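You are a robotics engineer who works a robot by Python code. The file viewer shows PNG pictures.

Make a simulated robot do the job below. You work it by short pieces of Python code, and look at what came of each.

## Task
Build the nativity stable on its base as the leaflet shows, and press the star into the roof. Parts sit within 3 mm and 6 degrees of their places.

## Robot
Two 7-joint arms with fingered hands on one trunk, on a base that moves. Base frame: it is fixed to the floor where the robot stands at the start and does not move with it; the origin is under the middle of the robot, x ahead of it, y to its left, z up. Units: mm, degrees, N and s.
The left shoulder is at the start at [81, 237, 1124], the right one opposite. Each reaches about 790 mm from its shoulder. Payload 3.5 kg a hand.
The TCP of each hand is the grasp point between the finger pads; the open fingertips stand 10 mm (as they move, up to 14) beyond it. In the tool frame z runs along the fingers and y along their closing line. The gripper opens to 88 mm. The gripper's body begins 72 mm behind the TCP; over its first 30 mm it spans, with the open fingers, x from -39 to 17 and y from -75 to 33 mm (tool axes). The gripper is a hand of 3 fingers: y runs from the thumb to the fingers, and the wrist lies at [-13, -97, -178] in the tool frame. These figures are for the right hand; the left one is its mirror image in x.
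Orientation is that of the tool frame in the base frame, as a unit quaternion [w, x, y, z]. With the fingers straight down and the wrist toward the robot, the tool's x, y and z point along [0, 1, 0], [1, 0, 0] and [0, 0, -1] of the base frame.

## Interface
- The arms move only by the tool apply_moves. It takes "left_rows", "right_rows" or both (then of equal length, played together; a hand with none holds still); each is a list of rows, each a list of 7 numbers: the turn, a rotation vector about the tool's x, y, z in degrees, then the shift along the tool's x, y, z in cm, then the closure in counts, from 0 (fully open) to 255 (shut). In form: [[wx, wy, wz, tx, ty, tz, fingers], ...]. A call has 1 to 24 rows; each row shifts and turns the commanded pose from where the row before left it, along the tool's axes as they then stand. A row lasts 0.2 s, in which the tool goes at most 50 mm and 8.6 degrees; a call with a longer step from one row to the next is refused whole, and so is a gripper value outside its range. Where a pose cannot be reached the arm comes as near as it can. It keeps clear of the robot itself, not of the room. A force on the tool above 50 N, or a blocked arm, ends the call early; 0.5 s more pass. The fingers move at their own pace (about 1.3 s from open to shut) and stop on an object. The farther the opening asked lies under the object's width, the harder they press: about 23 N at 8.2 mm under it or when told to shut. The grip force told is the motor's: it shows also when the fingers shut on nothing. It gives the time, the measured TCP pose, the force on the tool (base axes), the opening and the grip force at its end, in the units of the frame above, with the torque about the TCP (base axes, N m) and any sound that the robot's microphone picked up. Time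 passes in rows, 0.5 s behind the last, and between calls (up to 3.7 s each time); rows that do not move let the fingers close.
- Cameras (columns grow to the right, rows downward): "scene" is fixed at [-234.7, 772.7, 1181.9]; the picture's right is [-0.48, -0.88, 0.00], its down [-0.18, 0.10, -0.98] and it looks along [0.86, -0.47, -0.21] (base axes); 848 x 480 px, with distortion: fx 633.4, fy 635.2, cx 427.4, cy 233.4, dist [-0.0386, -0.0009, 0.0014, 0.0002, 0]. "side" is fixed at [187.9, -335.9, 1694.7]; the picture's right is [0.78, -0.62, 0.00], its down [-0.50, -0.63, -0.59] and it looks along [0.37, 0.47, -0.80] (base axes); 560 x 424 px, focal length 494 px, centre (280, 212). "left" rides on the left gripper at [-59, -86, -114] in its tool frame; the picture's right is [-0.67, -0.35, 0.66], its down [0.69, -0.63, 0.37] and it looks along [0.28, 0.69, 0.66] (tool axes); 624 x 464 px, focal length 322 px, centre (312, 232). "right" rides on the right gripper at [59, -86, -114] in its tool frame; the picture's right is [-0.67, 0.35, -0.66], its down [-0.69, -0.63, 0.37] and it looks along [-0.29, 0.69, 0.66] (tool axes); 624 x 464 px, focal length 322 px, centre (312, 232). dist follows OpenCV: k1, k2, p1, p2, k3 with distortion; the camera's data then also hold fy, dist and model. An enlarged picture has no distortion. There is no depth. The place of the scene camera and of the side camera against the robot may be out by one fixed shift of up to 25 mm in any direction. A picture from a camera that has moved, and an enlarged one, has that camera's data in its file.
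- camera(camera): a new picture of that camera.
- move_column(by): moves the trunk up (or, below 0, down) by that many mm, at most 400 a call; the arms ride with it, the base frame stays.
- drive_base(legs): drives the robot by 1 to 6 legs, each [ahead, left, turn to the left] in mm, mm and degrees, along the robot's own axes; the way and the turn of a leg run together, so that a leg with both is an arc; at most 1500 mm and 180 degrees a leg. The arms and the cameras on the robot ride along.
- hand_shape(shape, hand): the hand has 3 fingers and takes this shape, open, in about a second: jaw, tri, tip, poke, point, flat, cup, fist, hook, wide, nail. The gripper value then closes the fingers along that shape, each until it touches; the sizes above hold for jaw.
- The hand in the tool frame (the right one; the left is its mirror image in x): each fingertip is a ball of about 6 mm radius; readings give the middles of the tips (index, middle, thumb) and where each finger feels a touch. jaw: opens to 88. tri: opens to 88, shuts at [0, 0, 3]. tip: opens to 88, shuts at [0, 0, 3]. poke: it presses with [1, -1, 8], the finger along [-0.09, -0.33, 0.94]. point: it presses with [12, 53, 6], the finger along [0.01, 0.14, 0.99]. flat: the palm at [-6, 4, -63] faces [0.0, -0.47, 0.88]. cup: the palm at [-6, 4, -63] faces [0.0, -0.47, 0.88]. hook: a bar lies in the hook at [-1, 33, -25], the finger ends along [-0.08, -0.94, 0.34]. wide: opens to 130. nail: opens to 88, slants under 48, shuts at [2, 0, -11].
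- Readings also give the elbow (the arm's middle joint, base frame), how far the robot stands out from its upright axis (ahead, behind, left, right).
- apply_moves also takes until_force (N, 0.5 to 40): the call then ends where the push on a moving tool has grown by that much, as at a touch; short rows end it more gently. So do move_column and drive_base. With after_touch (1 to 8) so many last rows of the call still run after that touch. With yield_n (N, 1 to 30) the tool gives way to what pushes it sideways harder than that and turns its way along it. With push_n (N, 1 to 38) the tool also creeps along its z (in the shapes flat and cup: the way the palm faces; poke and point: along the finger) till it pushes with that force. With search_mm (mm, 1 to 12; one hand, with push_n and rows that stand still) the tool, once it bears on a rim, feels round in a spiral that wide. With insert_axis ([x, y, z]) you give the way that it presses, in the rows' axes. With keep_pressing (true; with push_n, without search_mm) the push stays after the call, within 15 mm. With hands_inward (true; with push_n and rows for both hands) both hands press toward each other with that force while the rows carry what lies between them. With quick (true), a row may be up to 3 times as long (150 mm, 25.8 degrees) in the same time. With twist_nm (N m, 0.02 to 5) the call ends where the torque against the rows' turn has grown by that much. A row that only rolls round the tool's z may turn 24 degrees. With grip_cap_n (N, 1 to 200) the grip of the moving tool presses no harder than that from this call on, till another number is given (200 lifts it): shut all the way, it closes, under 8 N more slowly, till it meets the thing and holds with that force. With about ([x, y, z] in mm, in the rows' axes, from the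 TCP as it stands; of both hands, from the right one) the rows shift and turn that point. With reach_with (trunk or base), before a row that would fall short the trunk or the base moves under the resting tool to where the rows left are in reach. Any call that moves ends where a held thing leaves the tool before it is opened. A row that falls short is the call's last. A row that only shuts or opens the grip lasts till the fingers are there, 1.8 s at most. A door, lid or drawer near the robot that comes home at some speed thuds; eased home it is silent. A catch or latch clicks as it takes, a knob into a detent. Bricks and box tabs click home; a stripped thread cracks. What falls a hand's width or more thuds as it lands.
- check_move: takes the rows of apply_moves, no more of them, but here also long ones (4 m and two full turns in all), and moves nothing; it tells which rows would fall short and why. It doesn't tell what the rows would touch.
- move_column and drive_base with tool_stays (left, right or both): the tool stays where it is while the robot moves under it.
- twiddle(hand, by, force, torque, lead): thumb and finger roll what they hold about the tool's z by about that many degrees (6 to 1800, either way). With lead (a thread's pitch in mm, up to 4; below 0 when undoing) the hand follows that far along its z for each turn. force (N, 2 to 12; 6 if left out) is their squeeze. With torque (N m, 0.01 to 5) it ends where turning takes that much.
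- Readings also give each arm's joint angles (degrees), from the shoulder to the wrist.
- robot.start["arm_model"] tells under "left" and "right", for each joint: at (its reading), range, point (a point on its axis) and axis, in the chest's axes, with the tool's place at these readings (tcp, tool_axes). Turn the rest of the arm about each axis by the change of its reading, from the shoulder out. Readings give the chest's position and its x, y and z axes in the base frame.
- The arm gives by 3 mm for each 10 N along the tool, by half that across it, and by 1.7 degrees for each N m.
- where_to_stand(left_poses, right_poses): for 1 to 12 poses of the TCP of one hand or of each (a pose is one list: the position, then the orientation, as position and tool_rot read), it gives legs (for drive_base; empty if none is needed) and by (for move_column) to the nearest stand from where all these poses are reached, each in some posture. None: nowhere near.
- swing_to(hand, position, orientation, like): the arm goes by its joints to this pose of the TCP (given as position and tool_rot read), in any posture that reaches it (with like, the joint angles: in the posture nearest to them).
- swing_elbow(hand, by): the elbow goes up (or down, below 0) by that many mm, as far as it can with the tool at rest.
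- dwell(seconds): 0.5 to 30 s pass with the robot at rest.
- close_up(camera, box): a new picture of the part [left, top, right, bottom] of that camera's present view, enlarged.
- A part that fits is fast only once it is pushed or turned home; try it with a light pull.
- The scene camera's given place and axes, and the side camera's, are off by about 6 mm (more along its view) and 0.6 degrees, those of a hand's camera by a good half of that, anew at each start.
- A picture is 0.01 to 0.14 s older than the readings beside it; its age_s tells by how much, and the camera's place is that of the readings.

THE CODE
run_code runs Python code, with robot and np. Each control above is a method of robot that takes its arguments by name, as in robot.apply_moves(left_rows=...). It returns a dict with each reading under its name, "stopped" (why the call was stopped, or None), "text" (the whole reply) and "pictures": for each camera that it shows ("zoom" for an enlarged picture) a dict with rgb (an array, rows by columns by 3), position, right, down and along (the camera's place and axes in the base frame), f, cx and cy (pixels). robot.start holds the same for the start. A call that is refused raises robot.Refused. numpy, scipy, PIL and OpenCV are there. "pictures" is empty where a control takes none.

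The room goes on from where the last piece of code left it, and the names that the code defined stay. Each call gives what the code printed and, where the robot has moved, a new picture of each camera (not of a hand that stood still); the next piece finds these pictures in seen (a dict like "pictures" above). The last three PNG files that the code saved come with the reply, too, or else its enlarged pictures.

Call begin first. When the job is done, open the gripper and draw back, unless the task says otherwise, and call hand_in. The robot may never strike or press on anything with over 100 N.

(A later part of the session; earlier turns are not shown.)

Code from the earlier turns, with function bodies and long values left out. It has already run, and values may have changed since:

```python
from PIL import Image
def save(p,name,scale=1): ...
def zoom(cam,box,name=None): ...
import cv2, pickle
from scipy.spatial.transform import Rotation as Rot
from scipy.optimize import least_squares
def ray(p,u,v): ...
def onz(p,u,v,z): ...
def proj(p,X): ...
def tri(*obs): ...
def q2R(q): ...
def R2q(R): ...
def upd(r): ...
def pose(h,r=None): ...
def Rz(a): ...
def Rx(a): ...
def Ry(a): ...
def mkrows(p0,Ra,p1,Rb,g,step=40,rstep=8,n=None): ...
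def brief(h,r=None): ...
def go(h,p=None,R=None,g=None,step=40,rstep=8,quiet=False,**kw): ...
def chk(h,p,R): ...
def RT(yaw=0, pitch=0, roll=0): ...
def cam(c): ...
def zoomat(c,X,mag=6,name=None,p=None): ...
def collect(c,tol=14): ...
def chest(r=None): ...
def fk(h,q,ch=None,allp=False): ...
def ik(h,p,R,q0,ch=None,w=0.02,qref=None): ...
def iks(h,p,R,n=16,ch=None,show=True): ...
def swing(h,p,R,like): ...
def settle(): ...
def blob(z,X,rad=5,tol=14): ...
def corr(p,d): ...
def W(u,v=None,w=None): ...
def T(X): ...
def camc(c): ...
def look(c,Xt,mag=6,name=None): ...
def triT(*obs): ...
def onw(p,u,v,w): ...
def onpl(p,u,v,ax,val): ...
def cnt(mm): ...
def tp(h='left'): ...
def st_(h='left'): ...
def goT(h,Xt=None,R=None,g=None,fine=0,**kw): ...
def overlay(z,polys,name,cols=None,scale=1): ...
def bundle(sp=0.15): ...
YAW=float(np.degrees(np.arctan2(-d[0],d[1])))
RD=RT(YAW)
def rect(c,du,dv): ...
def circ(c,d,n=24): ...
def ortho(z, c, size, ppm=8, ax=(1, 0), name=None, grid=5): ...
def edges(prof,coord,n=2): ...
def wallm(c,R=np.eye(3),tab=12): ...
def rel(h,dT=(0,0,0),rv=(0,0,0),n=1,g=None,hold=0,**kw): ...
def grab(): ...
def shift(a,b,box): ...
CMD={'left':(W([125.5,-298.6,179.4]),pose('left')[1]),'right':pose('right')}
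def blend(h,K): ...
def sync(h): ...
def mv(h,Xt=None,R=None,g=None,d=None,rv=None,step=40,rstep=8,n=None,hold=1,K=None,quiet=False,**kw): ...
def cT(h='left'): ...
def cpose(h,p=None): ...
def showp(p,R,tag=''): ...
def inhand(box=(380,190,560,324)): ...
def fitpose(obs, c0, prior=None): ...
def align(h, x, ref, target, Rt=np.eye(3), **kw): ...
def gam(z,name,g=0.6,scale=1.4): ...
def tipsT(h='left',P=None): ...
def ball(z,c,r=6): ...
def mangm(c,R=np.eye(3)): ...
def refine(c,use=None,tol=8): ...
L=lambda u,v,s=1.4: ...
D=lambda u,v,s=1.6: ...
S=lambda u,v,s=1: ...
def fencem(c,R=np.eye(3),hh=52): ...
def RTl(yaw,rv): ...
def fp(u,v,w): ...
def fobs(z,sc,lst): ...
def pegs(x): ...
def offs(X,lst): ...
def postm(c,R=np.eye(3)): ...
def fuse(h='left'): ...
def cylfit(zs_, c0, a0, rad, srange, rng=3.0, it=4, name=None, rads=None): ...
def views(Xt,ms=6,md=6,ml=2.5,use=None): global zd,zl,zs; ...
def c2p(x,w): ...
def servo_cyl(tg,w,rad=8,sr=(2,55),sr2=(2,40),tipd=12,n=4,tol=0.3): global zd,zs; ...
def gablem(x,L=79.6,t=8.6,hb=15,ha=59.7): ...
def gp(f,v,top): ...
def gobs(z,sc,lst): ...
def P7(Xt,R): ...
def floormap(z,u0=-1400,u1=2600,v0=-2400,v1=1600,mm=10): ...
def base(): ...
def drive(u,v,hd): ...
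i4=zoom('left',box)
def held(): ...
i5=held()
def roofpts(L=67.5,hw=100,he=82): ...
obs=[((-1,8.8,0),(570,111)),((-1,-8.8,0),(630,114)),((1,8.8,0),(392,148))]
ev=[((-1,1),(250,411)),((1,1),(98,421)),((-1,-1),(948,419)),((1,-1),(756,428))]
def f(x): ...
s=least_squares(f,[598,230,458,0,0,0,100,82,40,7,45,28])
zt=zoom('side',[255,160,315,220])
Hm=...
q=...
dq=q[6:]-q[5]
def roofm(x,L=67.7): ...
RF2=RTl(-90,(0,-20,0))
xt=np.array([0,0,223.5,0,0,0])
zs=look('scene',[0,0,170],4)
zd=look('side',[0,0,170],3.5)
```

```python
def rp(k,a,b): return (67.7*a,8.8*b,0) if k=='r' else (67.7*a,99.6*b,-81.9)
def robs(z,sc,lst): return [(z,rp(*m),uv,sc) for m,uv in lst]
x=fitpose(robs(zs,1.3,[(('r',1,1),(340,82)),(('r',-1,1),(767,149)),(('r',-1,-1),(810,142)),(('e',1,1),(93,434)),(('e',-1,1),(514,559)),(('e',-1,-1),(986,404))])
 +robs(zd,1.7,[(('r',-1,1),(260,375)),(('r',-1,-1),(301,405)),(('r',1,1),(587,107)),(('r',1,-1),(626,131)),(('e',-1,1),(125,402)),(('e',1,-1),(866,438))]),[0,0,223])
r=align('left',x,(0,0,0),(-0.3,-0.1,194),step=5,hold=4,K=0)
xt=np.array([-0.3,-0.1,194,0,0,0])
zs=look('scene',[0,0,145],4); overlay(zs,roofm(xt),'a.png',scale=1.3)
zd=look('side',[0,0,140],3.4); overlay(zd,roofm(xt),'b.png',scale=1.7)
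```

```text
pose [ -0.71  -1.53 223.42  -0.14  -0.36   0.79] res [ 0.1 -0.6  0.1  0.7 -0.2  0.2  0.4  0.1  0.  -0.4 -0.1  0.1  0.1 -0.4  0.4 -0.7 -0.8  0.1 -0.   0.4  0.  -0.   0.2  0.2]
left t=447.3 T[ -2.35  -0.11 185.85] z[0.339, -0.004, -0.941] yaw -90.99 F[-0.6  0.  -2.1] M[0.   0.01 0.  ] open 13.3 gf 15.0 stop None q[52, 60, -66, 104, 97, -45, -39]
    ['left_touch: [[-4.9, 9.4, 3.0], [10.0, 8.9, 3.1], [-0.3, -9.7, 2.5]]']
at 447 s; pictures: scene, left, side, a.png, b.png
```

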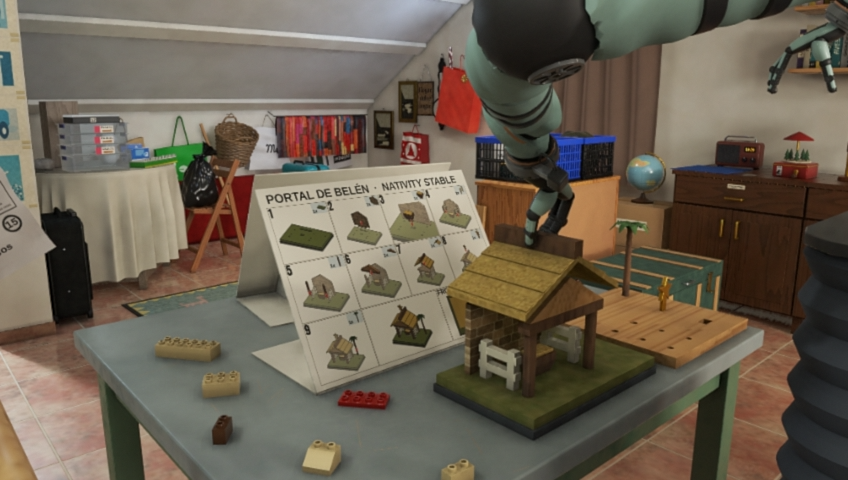

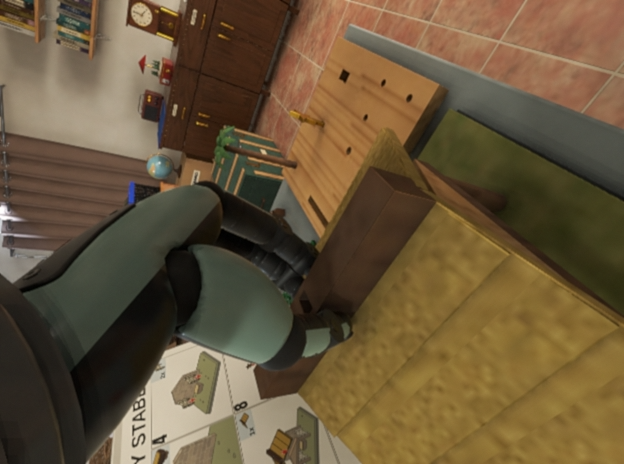

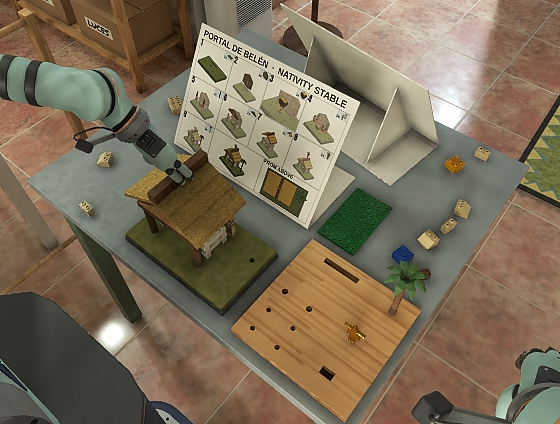

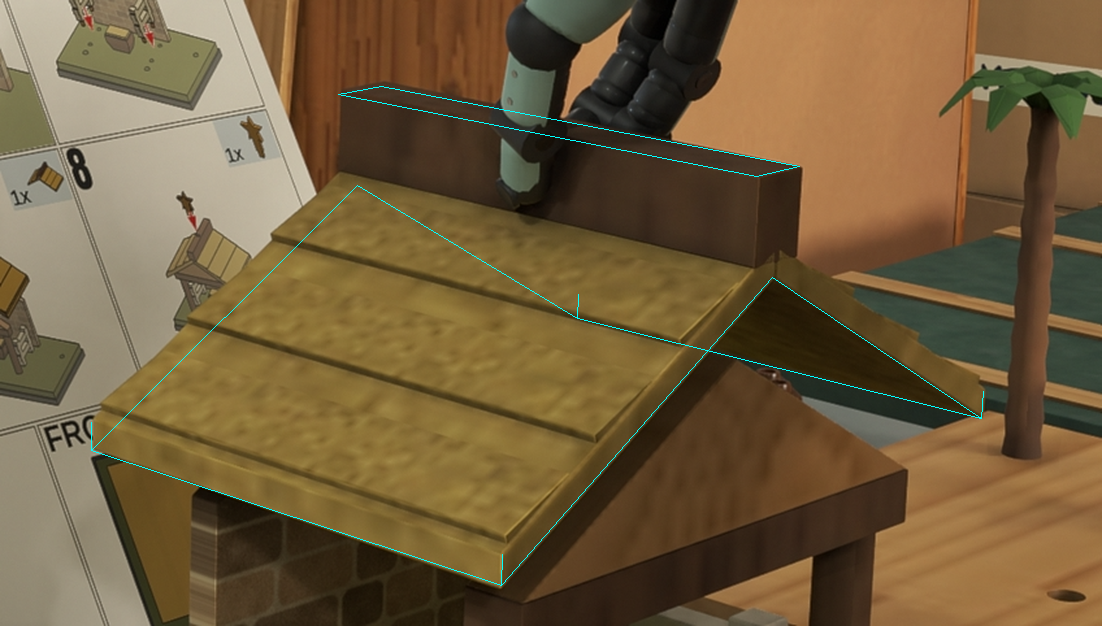

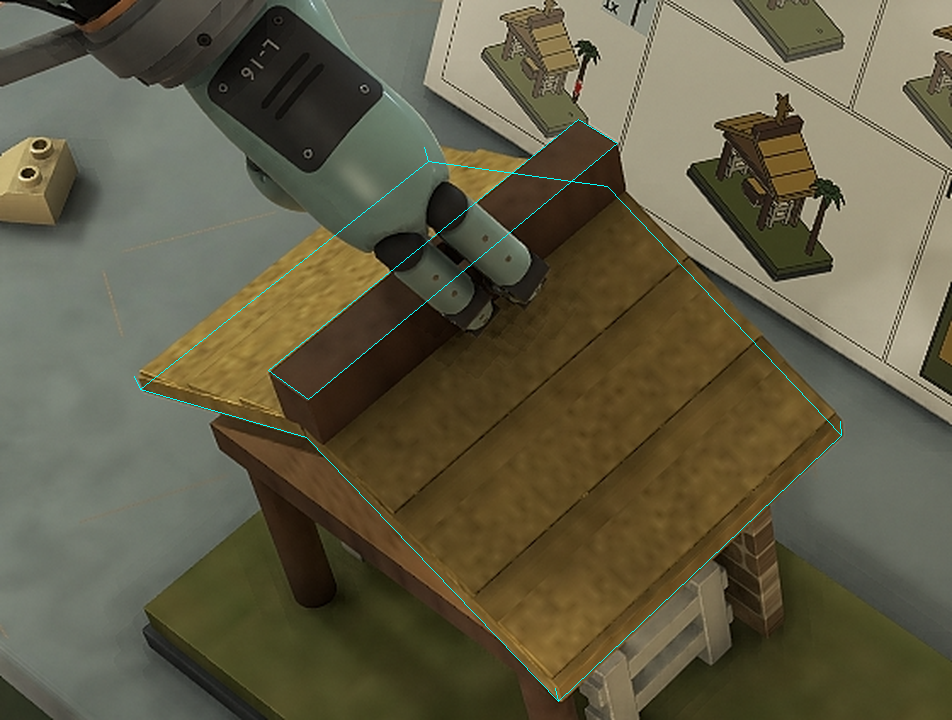

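```python
c0=cT(); r=mv('left',d=(0,0,-24),step=1.2,hold=0,until_force=4); print(c0,cT())
xt=np.array([-0.3,-0.1,171.5,0,0,0])
zs=look('scene',[0,0,125],4); overlay(zs,roofm(xt),'a.png',scale=1.3)
zd=look('side',[0,0,120],3.4); overlay(zd,roofm(xt),'b.png',scale=1.7)
```

```text
left t=451.7 T[ -0.85  -0.25 161.95] z[0.341, -0.004, -0.94] yaw -90.99 F[ 0.4 -0.2  0.2] M[-0.   -0.01 -0.01] open 13.7 gf 15.0 stop None q[51, 58, -68, 102, 96, -42, -42]
    ['left_touch: [[-5.0, 8.5, 2.6], [10.2, 9.1, 2.8], [-0.1, -9.5, 2.0]]']
[ -2.     1.15 186.07] [ -1.83   0.94 162.05]
at 452 s; pictures: scene, left, side, a.png, b.png
```

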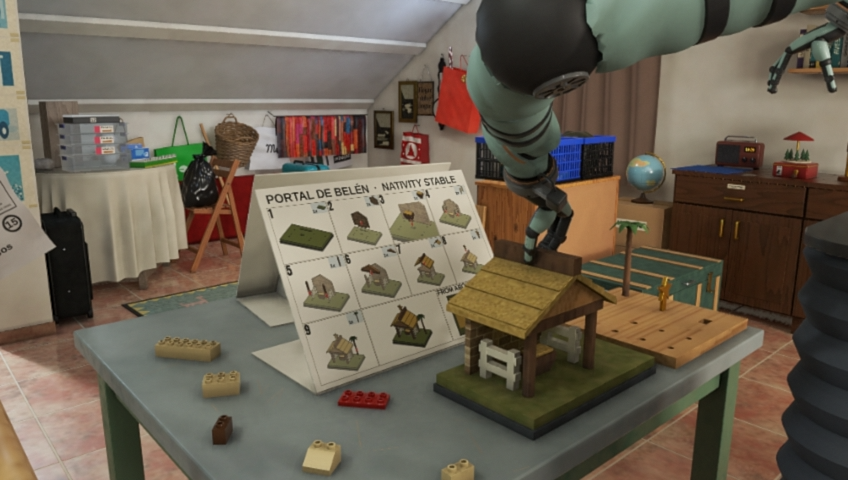

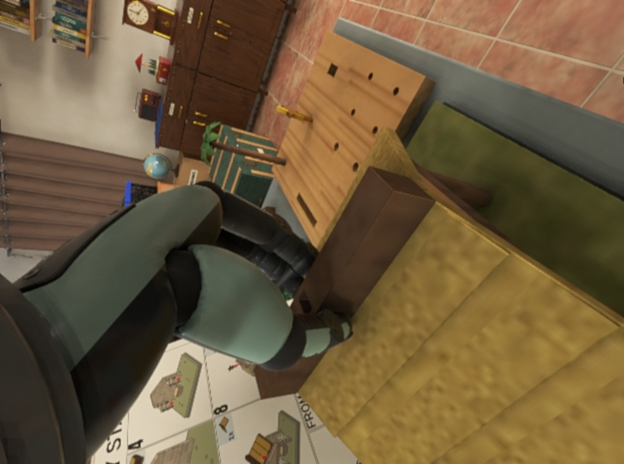

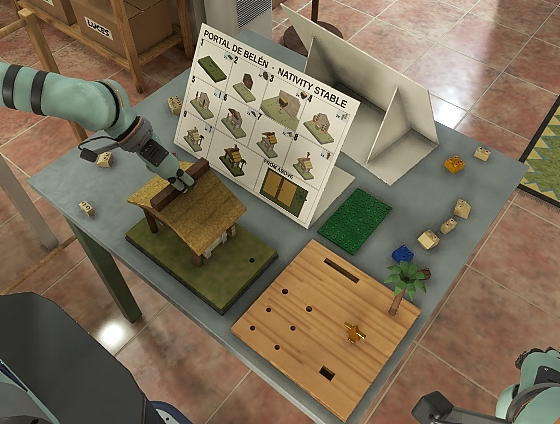

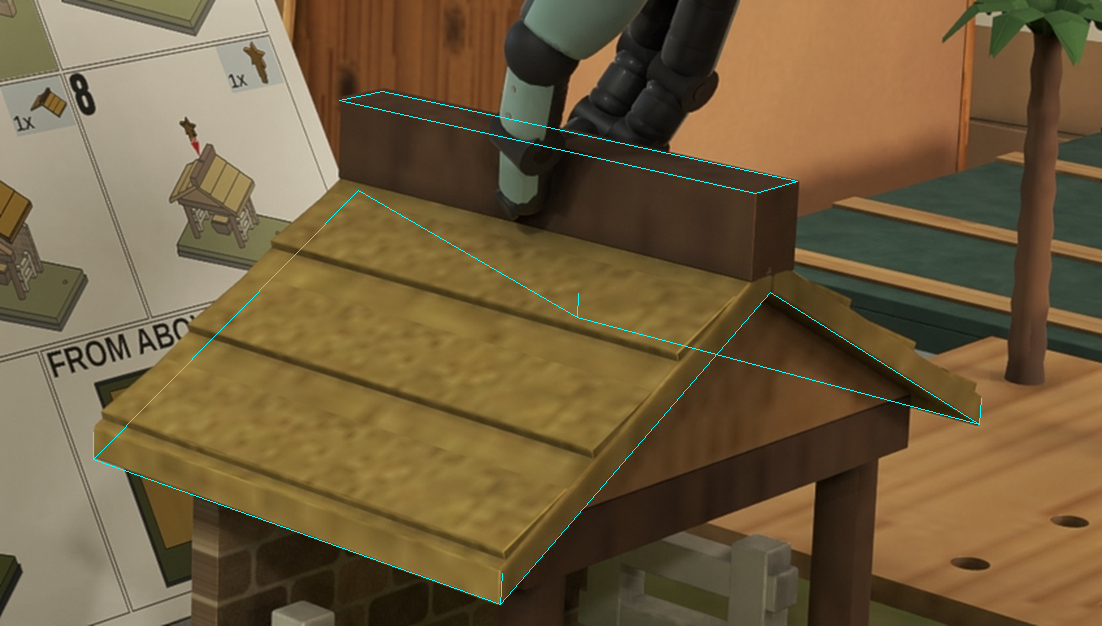

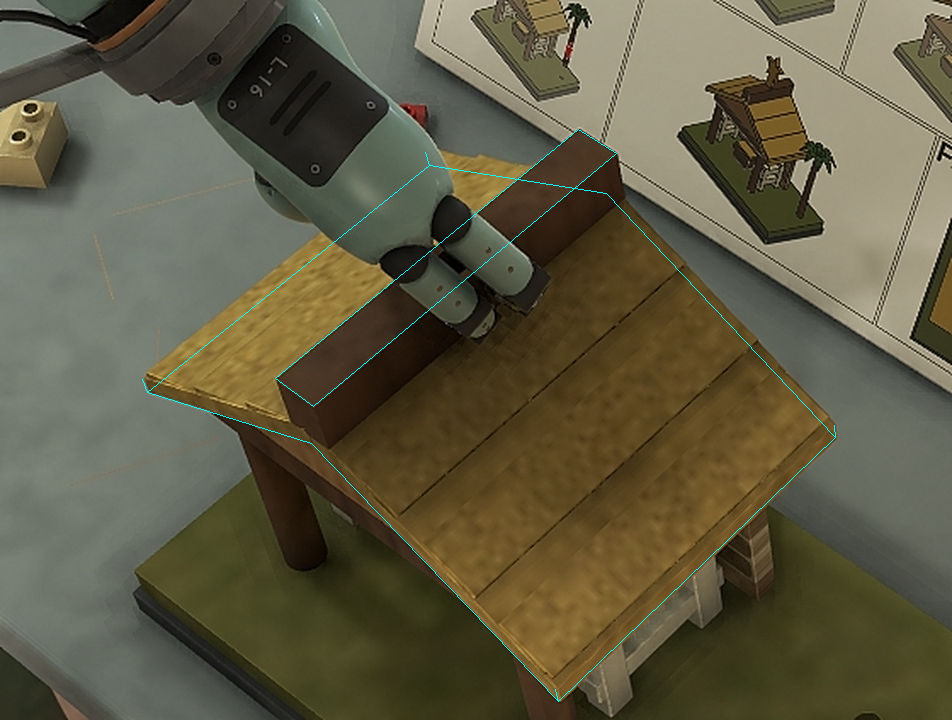

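```python
r=mv('left',g=cnt(40),hold=3,K=0)
r=mv('left',d=(-8,0,40),step=8,hold=0,quiet=True)
r=mv('left',[-30,150,330],RF2,step=25)
zs=look('scene',[0,0,125],4); overlay(zs,roofm(xt),'a.png',scale=1.3)
zd=look('side',[0,0,171],8); overlay(zd,roofm(xt)+[rect([-0.3,-0.1,171.5],7.2,10.4)],'b.png',scale=1.5)
zs=look('scene',[15,-400,25],10); save(zs,'c.png')
```

```text
left t=453.6 T[ -1.09  -0.4  162.05] z[0.341, -0.004, -0.94] yaw -90.99 F[-0.3  0.3 -0.4] M[-0.   -0.01 -0.03] open 39.6 gf 0.2 stop None q[51, 58, -68, 102, 96, -42, -42]
left t=457.1 T[-30.85 148.71 330.75] z[0.34, -0.005, -0.94] yaw -90.01 F[ 0.3  0.8 -0.1] M[ 0.02 -0.01 -0.01] open 39.7 gf 0.0 stop None q[51, 91, -52, 110, 138, -59, -60]
at 457 s; pictures: scene, left, side, a.png, b.png, c.png
```

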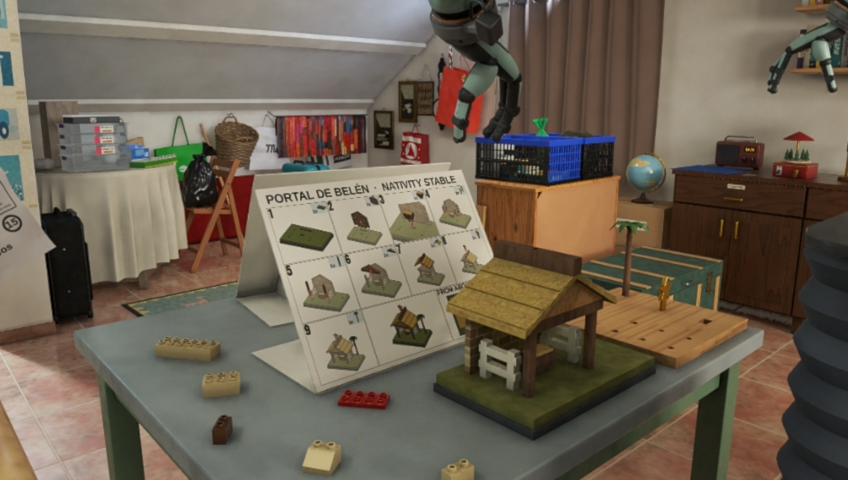

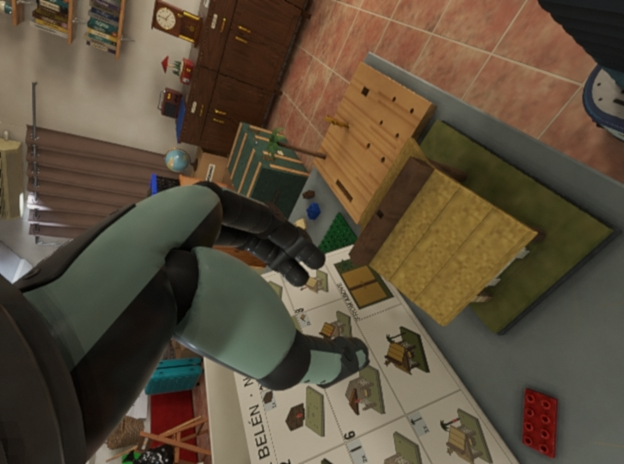

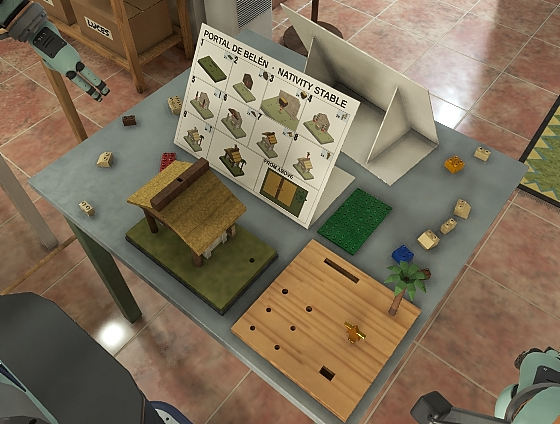

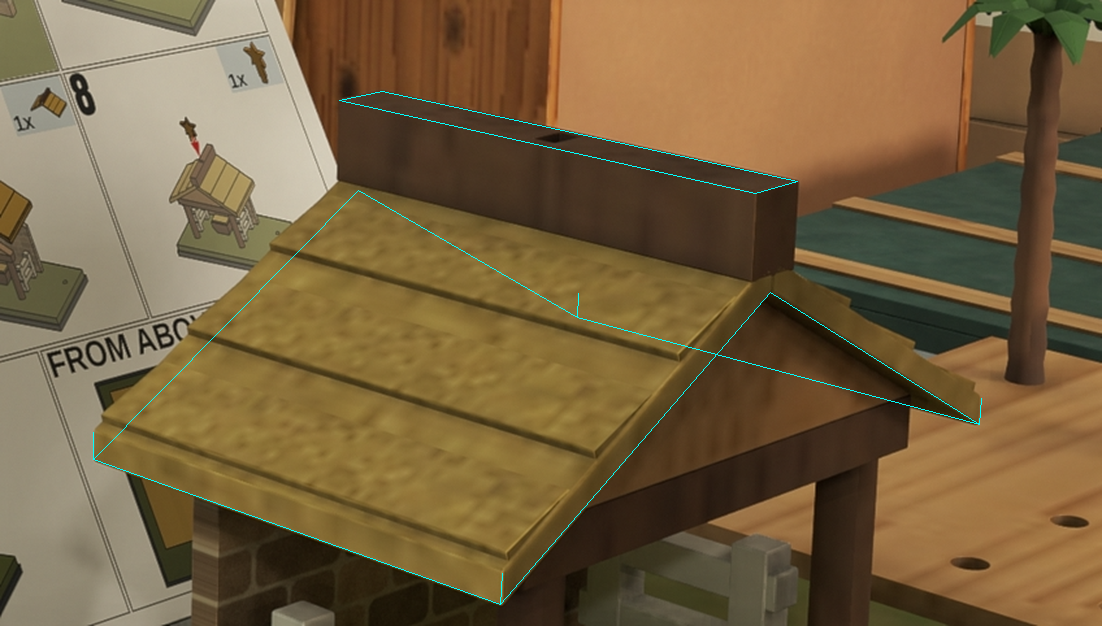

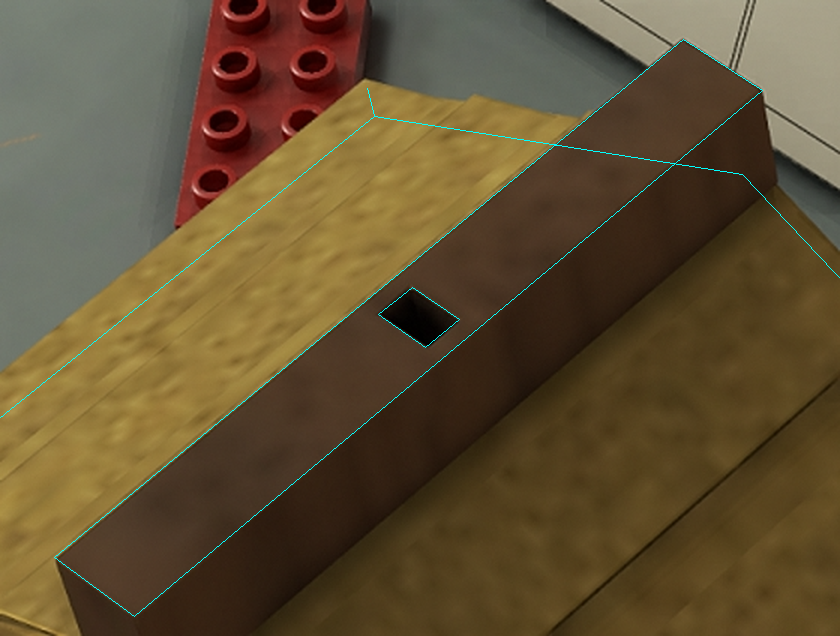

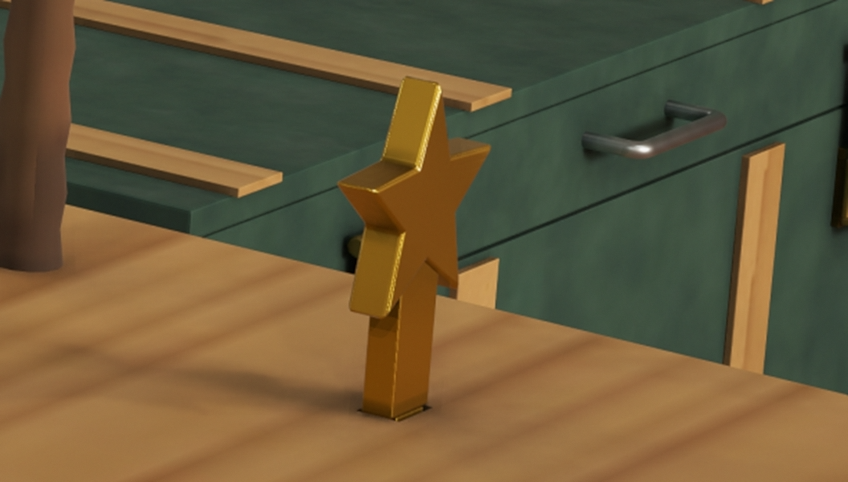

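```python
r=mv('left',[20,0,400],RT(YAW-40),step=30); 
drive(-465,-290,0)
r=upd(robot.move_column(by=-70)); settle(); sync('left'); sync('right'); st_()
for Xt in([15,-400,35],[0,0,215],[0,0,260]):
    print(Xt); iks('left',W(Xt),RD,n=6)
r=mv('left',[15,-300,250],RD,g=cnt(34),step=30)
r=mv('left',[15,-400,150],RD,step=25,quiet=True)
r=mv('left',[15,-400,90],RD,step=15,hold=2); fuse(); showp(*cpose('left'),'cam'); showp(*CMD['left'],'cmd')
def starm(x,Ro=23.5,Ri=9.5,t=4):
    R=Rot.from_rotvec(np.radians(x[3:])).as_matrix(); a=np.radians(np.arange(11)*36); rr=np.where(np.arange(11)%2,Ri,Ro)
    return [np.stack([np.full(11,du),rr*np.sin(a),rr*np.cos(a)],1)@R.T+x[:3] for du in(-t,t)]
xs_=np.array([15,-400,32,0,0,0.])
zl=look('left',[15,-400,25],4); overlay(zl,starm(xs_)+[rect([15,-400,-8],7,10)],'a.png',scale=1.4)
zs=look('scene',[15,-400,25],10); overlay(zs,starm(xs_)+[rect([15,-400,-8],7,10)],'b.png')
```

```text
left t=459.3 T[ 21.42  -0.22 399.65] z[0.001, -0.004, -1.0] yaw -39.81 F[ 0.7 -0.1  1. ] M[-0.   -0.01 -0.02] open 39.7 gf 0.1 stop None q[85, 70, -70, 110, 106, -66, 41]
drive [  -4.07 -141.45] -0.3 -> [-462.47 -287.76   -0.1 ] None stands [534.0, 257.0, 516.0, 555.0] []
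left t=463.7 T[  17.69 -140.63  329.65] z[-0.007, 0.002, -1.0] yaw -40.22 F[-0.1 -0.9  0.1] M[-0.    0.04  0.  ] open 39.7 gf 0.0 stop None q[81, 70, -62, 113, 105, -71, 44]
[15, -400, 35]
   [ 62.   1. -73.  66.  45. -89. 109.] mg 24 elbow [ 254.   87. 1073.]
   [  93.   -2. -117.   66. -140.   63.  -84.] mg 21 elbow [ 300.   43. 1202.]
[0, 0, 215]
   [  26.   53.  -12.  121.   76. -108.   73.] mg 23 elbow [  67.  348. 1076.]
   [ 35.  71. -30. 122.  76. -89.  79.] mg 22 elbow [  60.  387. 1162.]
   [  81.   86.  -90.  123. -144.   60. -123.] mg 20 elbow [  79.  387. 1300.]
   [ 31.   1.  22. 121. 125. 144. 111.] mg 20 elbow [148. 138. 976.]
[0, 0, 260]
   [ 47.  80. -39. 123.  84. -85.  81.] mg 21 elbow [  63.  396. 1223.]
   [  89.   89.  -91.  124. -136.   63. -129.] mg 20 elbow [  69.  385. 1322.]
   [ 46. -11.  37. 123.  95. 157.  80.] mg 7 elbow [ 212.   75. 1023.]
   [  46.  -11.   37.  123.   51. -157.   36.] mg 7 elbow [ 211.   76. 1022.]
left t=465.6 T[  15.03 -301.39  251.15] z[0.007, -0.005, -1.0] yaw 0.02 F[0.3 0.  0.6] M[ 0.   -0.03  0.01] open 34.6 gf 0.0 stop None q[94, 34, -82, 105, 86, -98, 125]
left t=469.6 T[  15.64 -401.35   90.45] z[0.003, 0.002, -1.0] yaw 0.01 F[0.1 0.1 0.6] M[0.02 0.02 0.02] open 34.6 gf 0.1 stop None q[82, 7, -90, 75, 67, -87, 124]
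cam [  15.25 -401.32   90.6 ] [0.0035, 0.0024, -1.0] yaw 0.11
cmd [  15.33 -401.05   90.42] [0.0005, 0.0004, -1.0] yaw 0.00
at 470 s; pictures: scene, right, left, side, a.png, b.png
```

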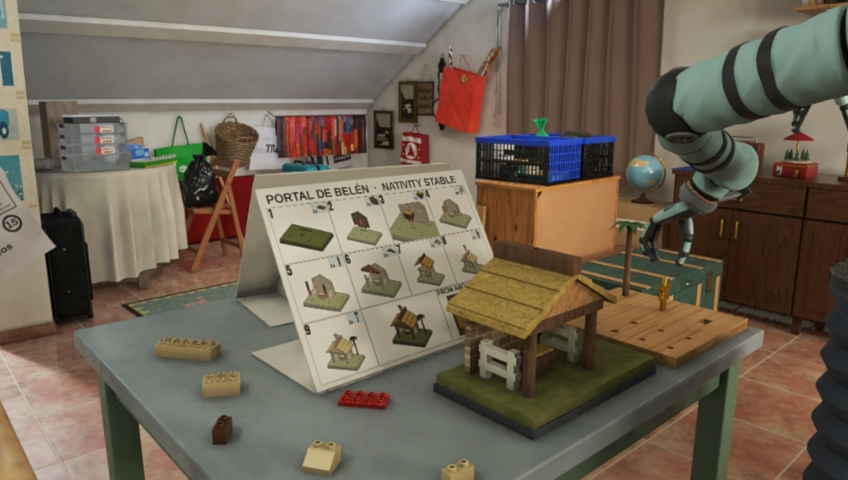

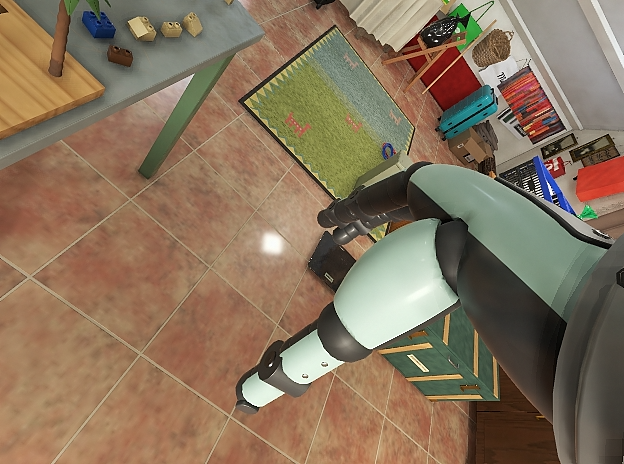

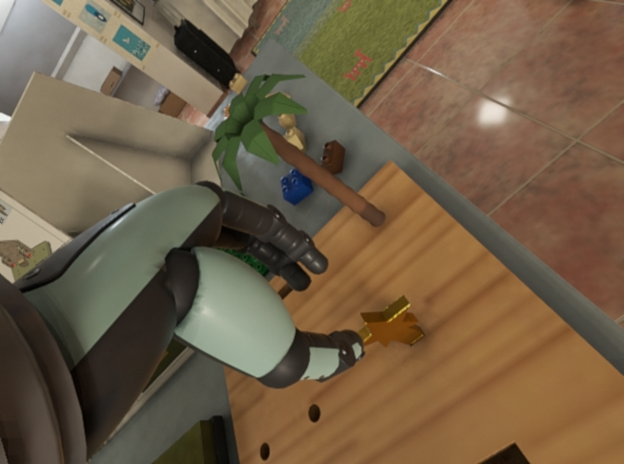

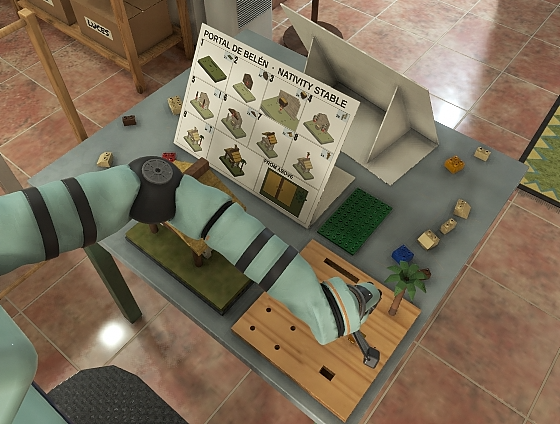

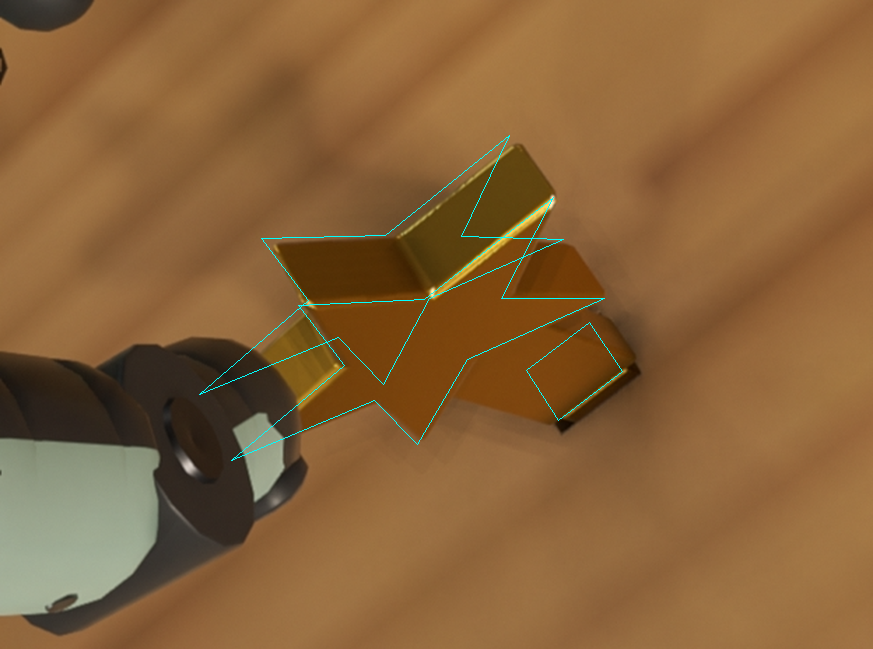

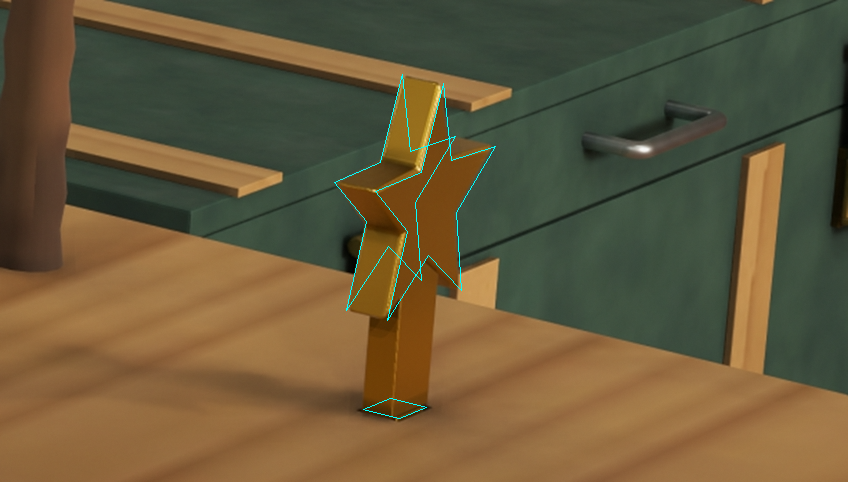

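```python
import inspect
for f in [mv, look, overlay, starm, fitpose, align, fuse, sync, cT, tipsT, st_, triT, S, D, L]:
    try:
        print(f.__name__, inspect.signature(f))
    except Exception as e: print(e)
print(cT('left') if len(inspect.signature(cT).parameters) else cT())
zs=look('scene',[15,-400,45],6,'zs.png')
zd=look('side',[15,-400,45],6,'zd.png')
zl=look('left',[15,-400,35],3,'zl.png')
```

```text
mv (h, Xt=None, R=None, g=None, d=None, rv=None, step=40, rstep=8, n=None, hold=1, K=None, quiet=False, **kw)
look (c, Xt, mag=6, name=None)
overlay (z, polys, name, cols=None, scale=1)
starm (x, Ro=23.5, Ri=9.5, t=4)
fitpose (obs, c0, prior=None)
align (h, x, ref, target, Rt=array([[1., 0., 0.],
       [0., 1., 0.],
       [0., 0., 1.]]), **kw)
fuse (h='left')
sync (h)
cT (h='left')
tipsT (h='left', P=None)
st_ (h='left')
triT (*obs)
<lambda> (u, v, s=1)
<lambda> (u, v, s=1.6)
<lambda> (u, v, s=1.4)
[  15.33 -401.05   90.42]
at 470 s; pictures: zs.png, zd.png, zl.png
```

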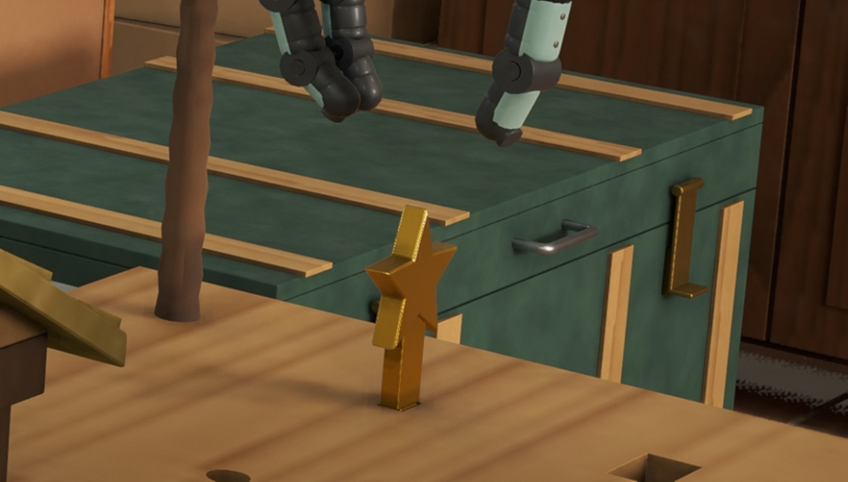

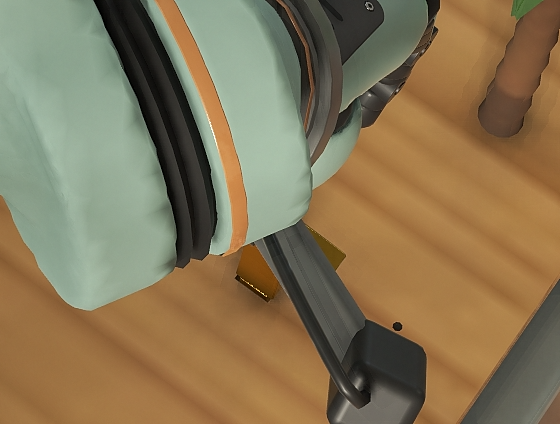

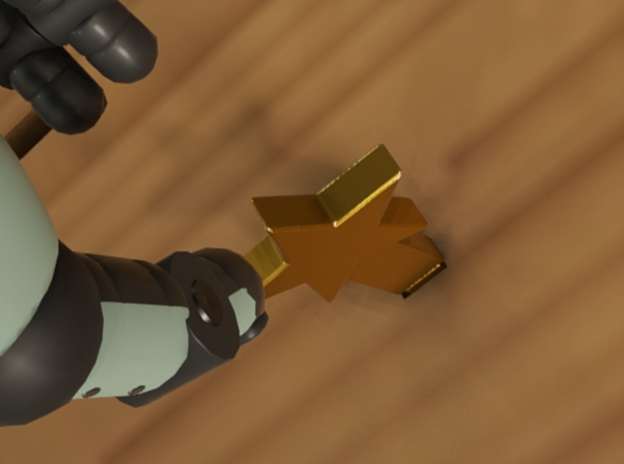

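```python
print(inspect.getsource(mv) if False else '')
r=mv('left',[14.8,-401,60],step=10,K=0,until_force=4)
r=mv('left',[14.8,-401,37.5],step=4,K=0,until_force=4)
print(tipsT('left'))
zs=look('scene',[15,-400,35],6,'zs.png')
zl=look('left',[15,-400,35],3,'zl.png')
```

```text
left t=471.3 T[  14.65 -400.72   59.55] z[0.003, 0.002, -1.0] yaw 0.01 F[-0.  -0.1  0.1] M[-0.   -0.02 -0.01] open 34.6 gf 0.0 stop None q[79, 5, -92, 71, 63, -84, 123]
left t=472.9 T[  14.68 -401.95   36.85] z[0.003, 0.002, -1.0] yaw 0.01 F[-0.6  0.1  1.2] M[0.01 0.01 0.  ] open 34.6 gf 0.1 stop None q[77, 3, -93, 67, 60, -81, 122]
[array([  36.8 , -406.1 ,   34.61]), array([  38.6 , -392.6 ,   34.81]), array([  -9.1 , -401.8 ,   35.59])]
at 473 s; pictures: scene, left, side, zs.png, zl.png
```

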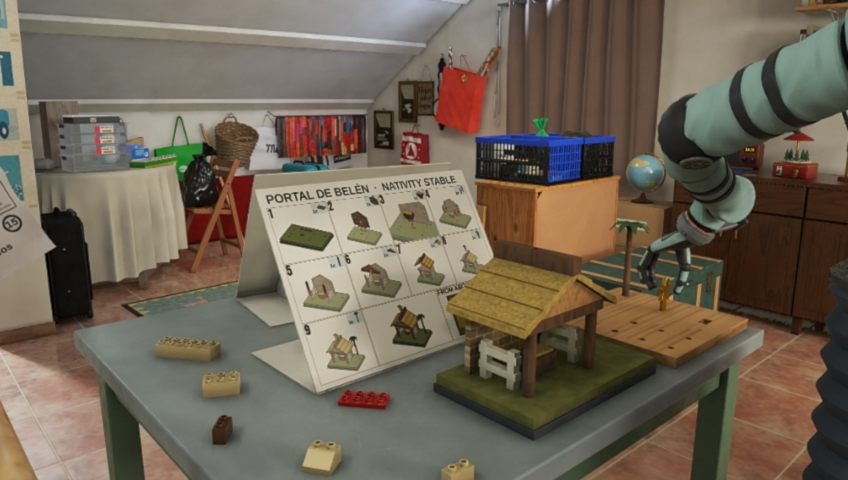

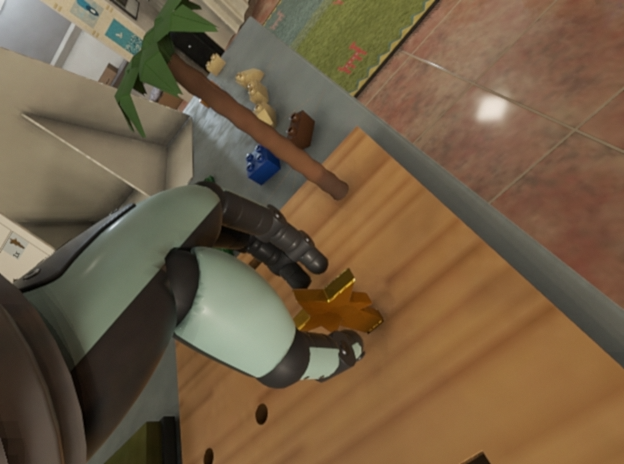

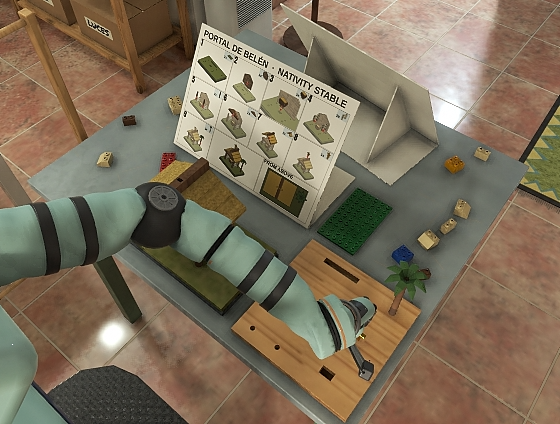

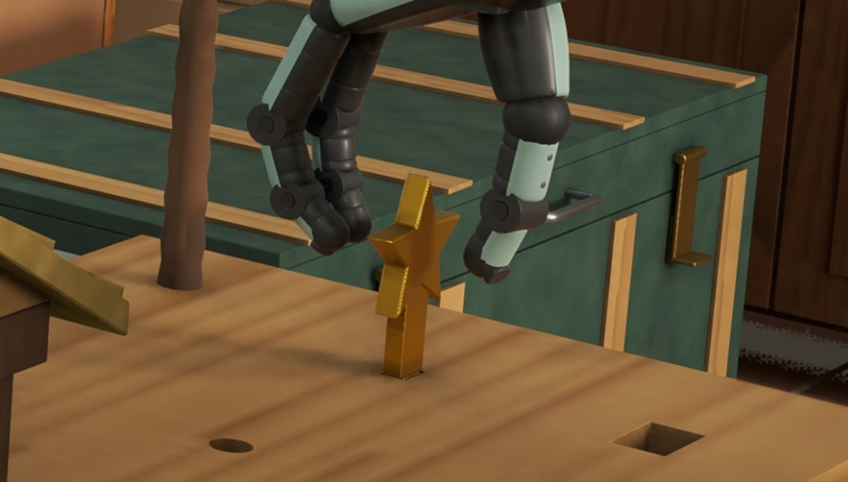

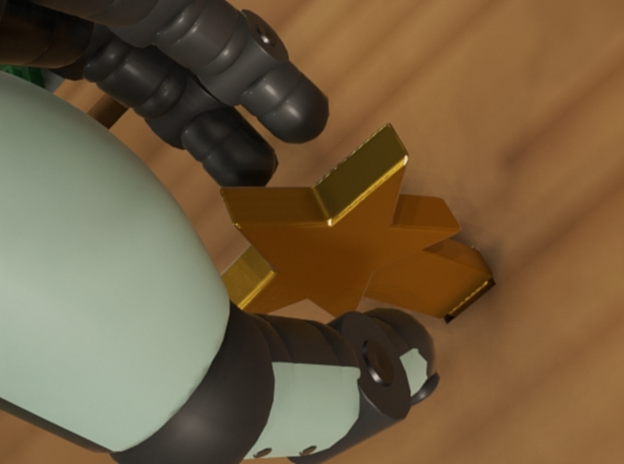

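```python
pl=starm([14.8,-400,32,0,0,0])
print([np.round(np.array(p),1).tolist() for p in pl][:1])
overlay(zs,pl,'o1.png',scale=1)
overlay(zl,pl,'o2.png',scale=1.4)
```

```text
[[[10.8, -400.0, 55.5], [10.8, -394.4, 39.7], [10.8, -377.7, 39.3], [10.8, -391.0, 29.1], [10.8, -386.2, 13.0], [10.8, -400.0, 22.5], [10.8, -413.8, 13.0], [10.8, -409.0, 29.1], [10.8, -422.3, 39.3], [10.8, -405.6, 39.7], [10.8, -400.0, 55.5]]]
at 473 s; pictures: o1.png, o2.png
```

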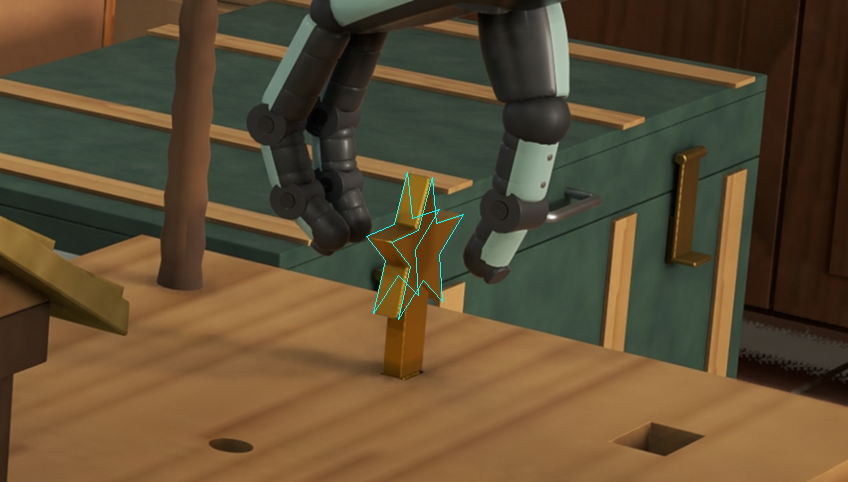

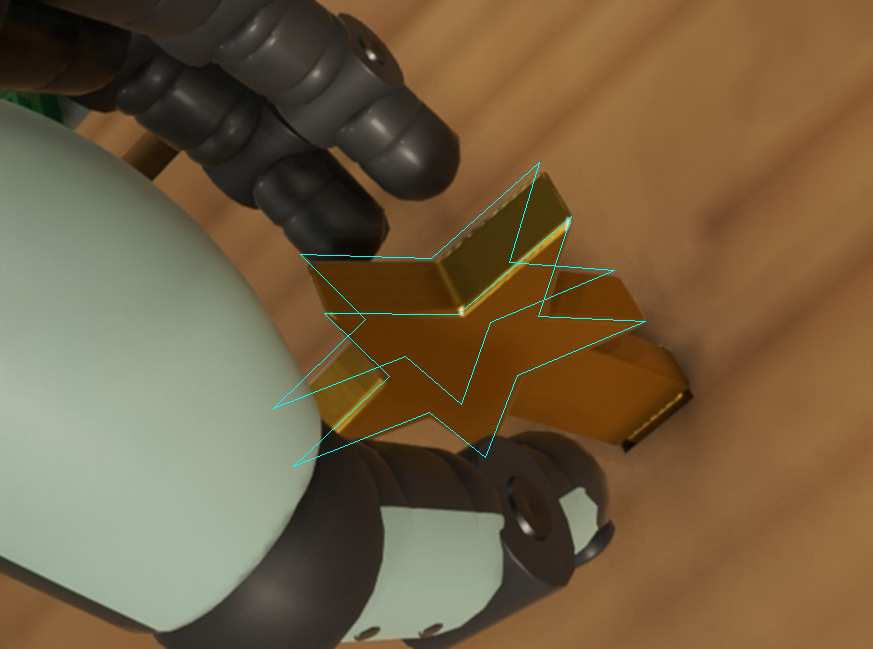

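```python
r=mv('left',[14.7,-401,37.0],step=2,K=0)
r=mv('left',g=255,hold=7,K=0,grip_cap_n=15)
print(r['text'][:1500])
zs=look('scene',[15,-400,35],6,'zs.png')
zl=look('left',[15,-400,35],3,'zl.png')
```

```text
left t=473.4 T[  13.69 -400.9    37.55] z[0.003, 0.002, -1.0] yaw 0.01 F[0.  1.  0.1] M[ 0.01  0.05 -0.01] open 34.6 gf 0.1 stop None q[77, 3, -93, 67, 60, -81, 122]
left t=476.5 T[  13.81 -400.83   37.55] z[0.003, 0.002, -1.0] yaw 0.01 F[0.6 0.4 0.1] M[-0.   -0.02  0.01] open 2.5 gf 14.8 stop None q[77, 3, -93, 67, 60, -81, 122]
    ['left_touch: [[-6.9, 1.8, 3.1], [10.2, 2.2, 4.0], [-0.5, -7.1, 2.3]]']
clock: 476.5
left_position: [501.9, -142.2, 842.5]
left_tool_rot: [0.0, 0.623, 0.782, 0.002]
left_ft_force: [0.5, 0.5, 0.1]
left_mean force: [0.14, 0.02, 0.12]
left_ft_torque: [0.0, -0.02, 0.01]
left_opening: 2.5
left_grip_force: 14.8
left_shape: jaw
left_fingertips: [[-6.9, 5.8, 3.1], [9.1, 4.9, 3.1], [-0.1, -9.8, 1.8]]
left_touch: [[-6.9, 1.8, 3.1], [10.2, 2.2, 4.0], [-0.5, -7.1, 2.3]]
left_joint angles: [76.6, 3.3, -93.1, 67.3, 59.7, -80.8, 121.8]
left_elbow: [287.1, 85.8, 1136.1]
right_position: [451.4, -507.0, 1122.3]
right_tool_rot: [-0.006, 0.624, 0.782, -0.007]
right_ft_force: [-0.2, -0.3, 0.5]
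right_mean force: [0.11, -0.14, 0.22]
right_ft_torque: [-0.04, -0.01, 0.02]
right_opening: 87.8
right_grip_force: 0.1
right_shape: jaw
right_fingertips: [[4.2, 49.5, 2.1], [-9.1, 50.0, 3.1], [-0.3, -50.1, 0.8]]
right_joint angles: [60.9, 130.2, -67.9, 126.9, -90.7, 43.3, -172.1]
right_elbow: [101.9, -631.3, 1384.1]
left joints allow a turn about the tool's z of: [60.0, -40.0]
trunk travel left (down, up): [-306.0, 149.0]
robot x, y, heading: [12.5, -138.4, 12.8]
stands out: [519.0, 257.0, 307.0, 567.0]
chest position: [2.9, -144.5, 1234.2]
chest axes: [[0.9735, 0.2209, -0.0597], [-0.2212, 0.9752, 0.002], [0.0587, 0.0113, 0.9982]]
at 477 s; pictures: scene, left, side, zs.png, zl.png
```

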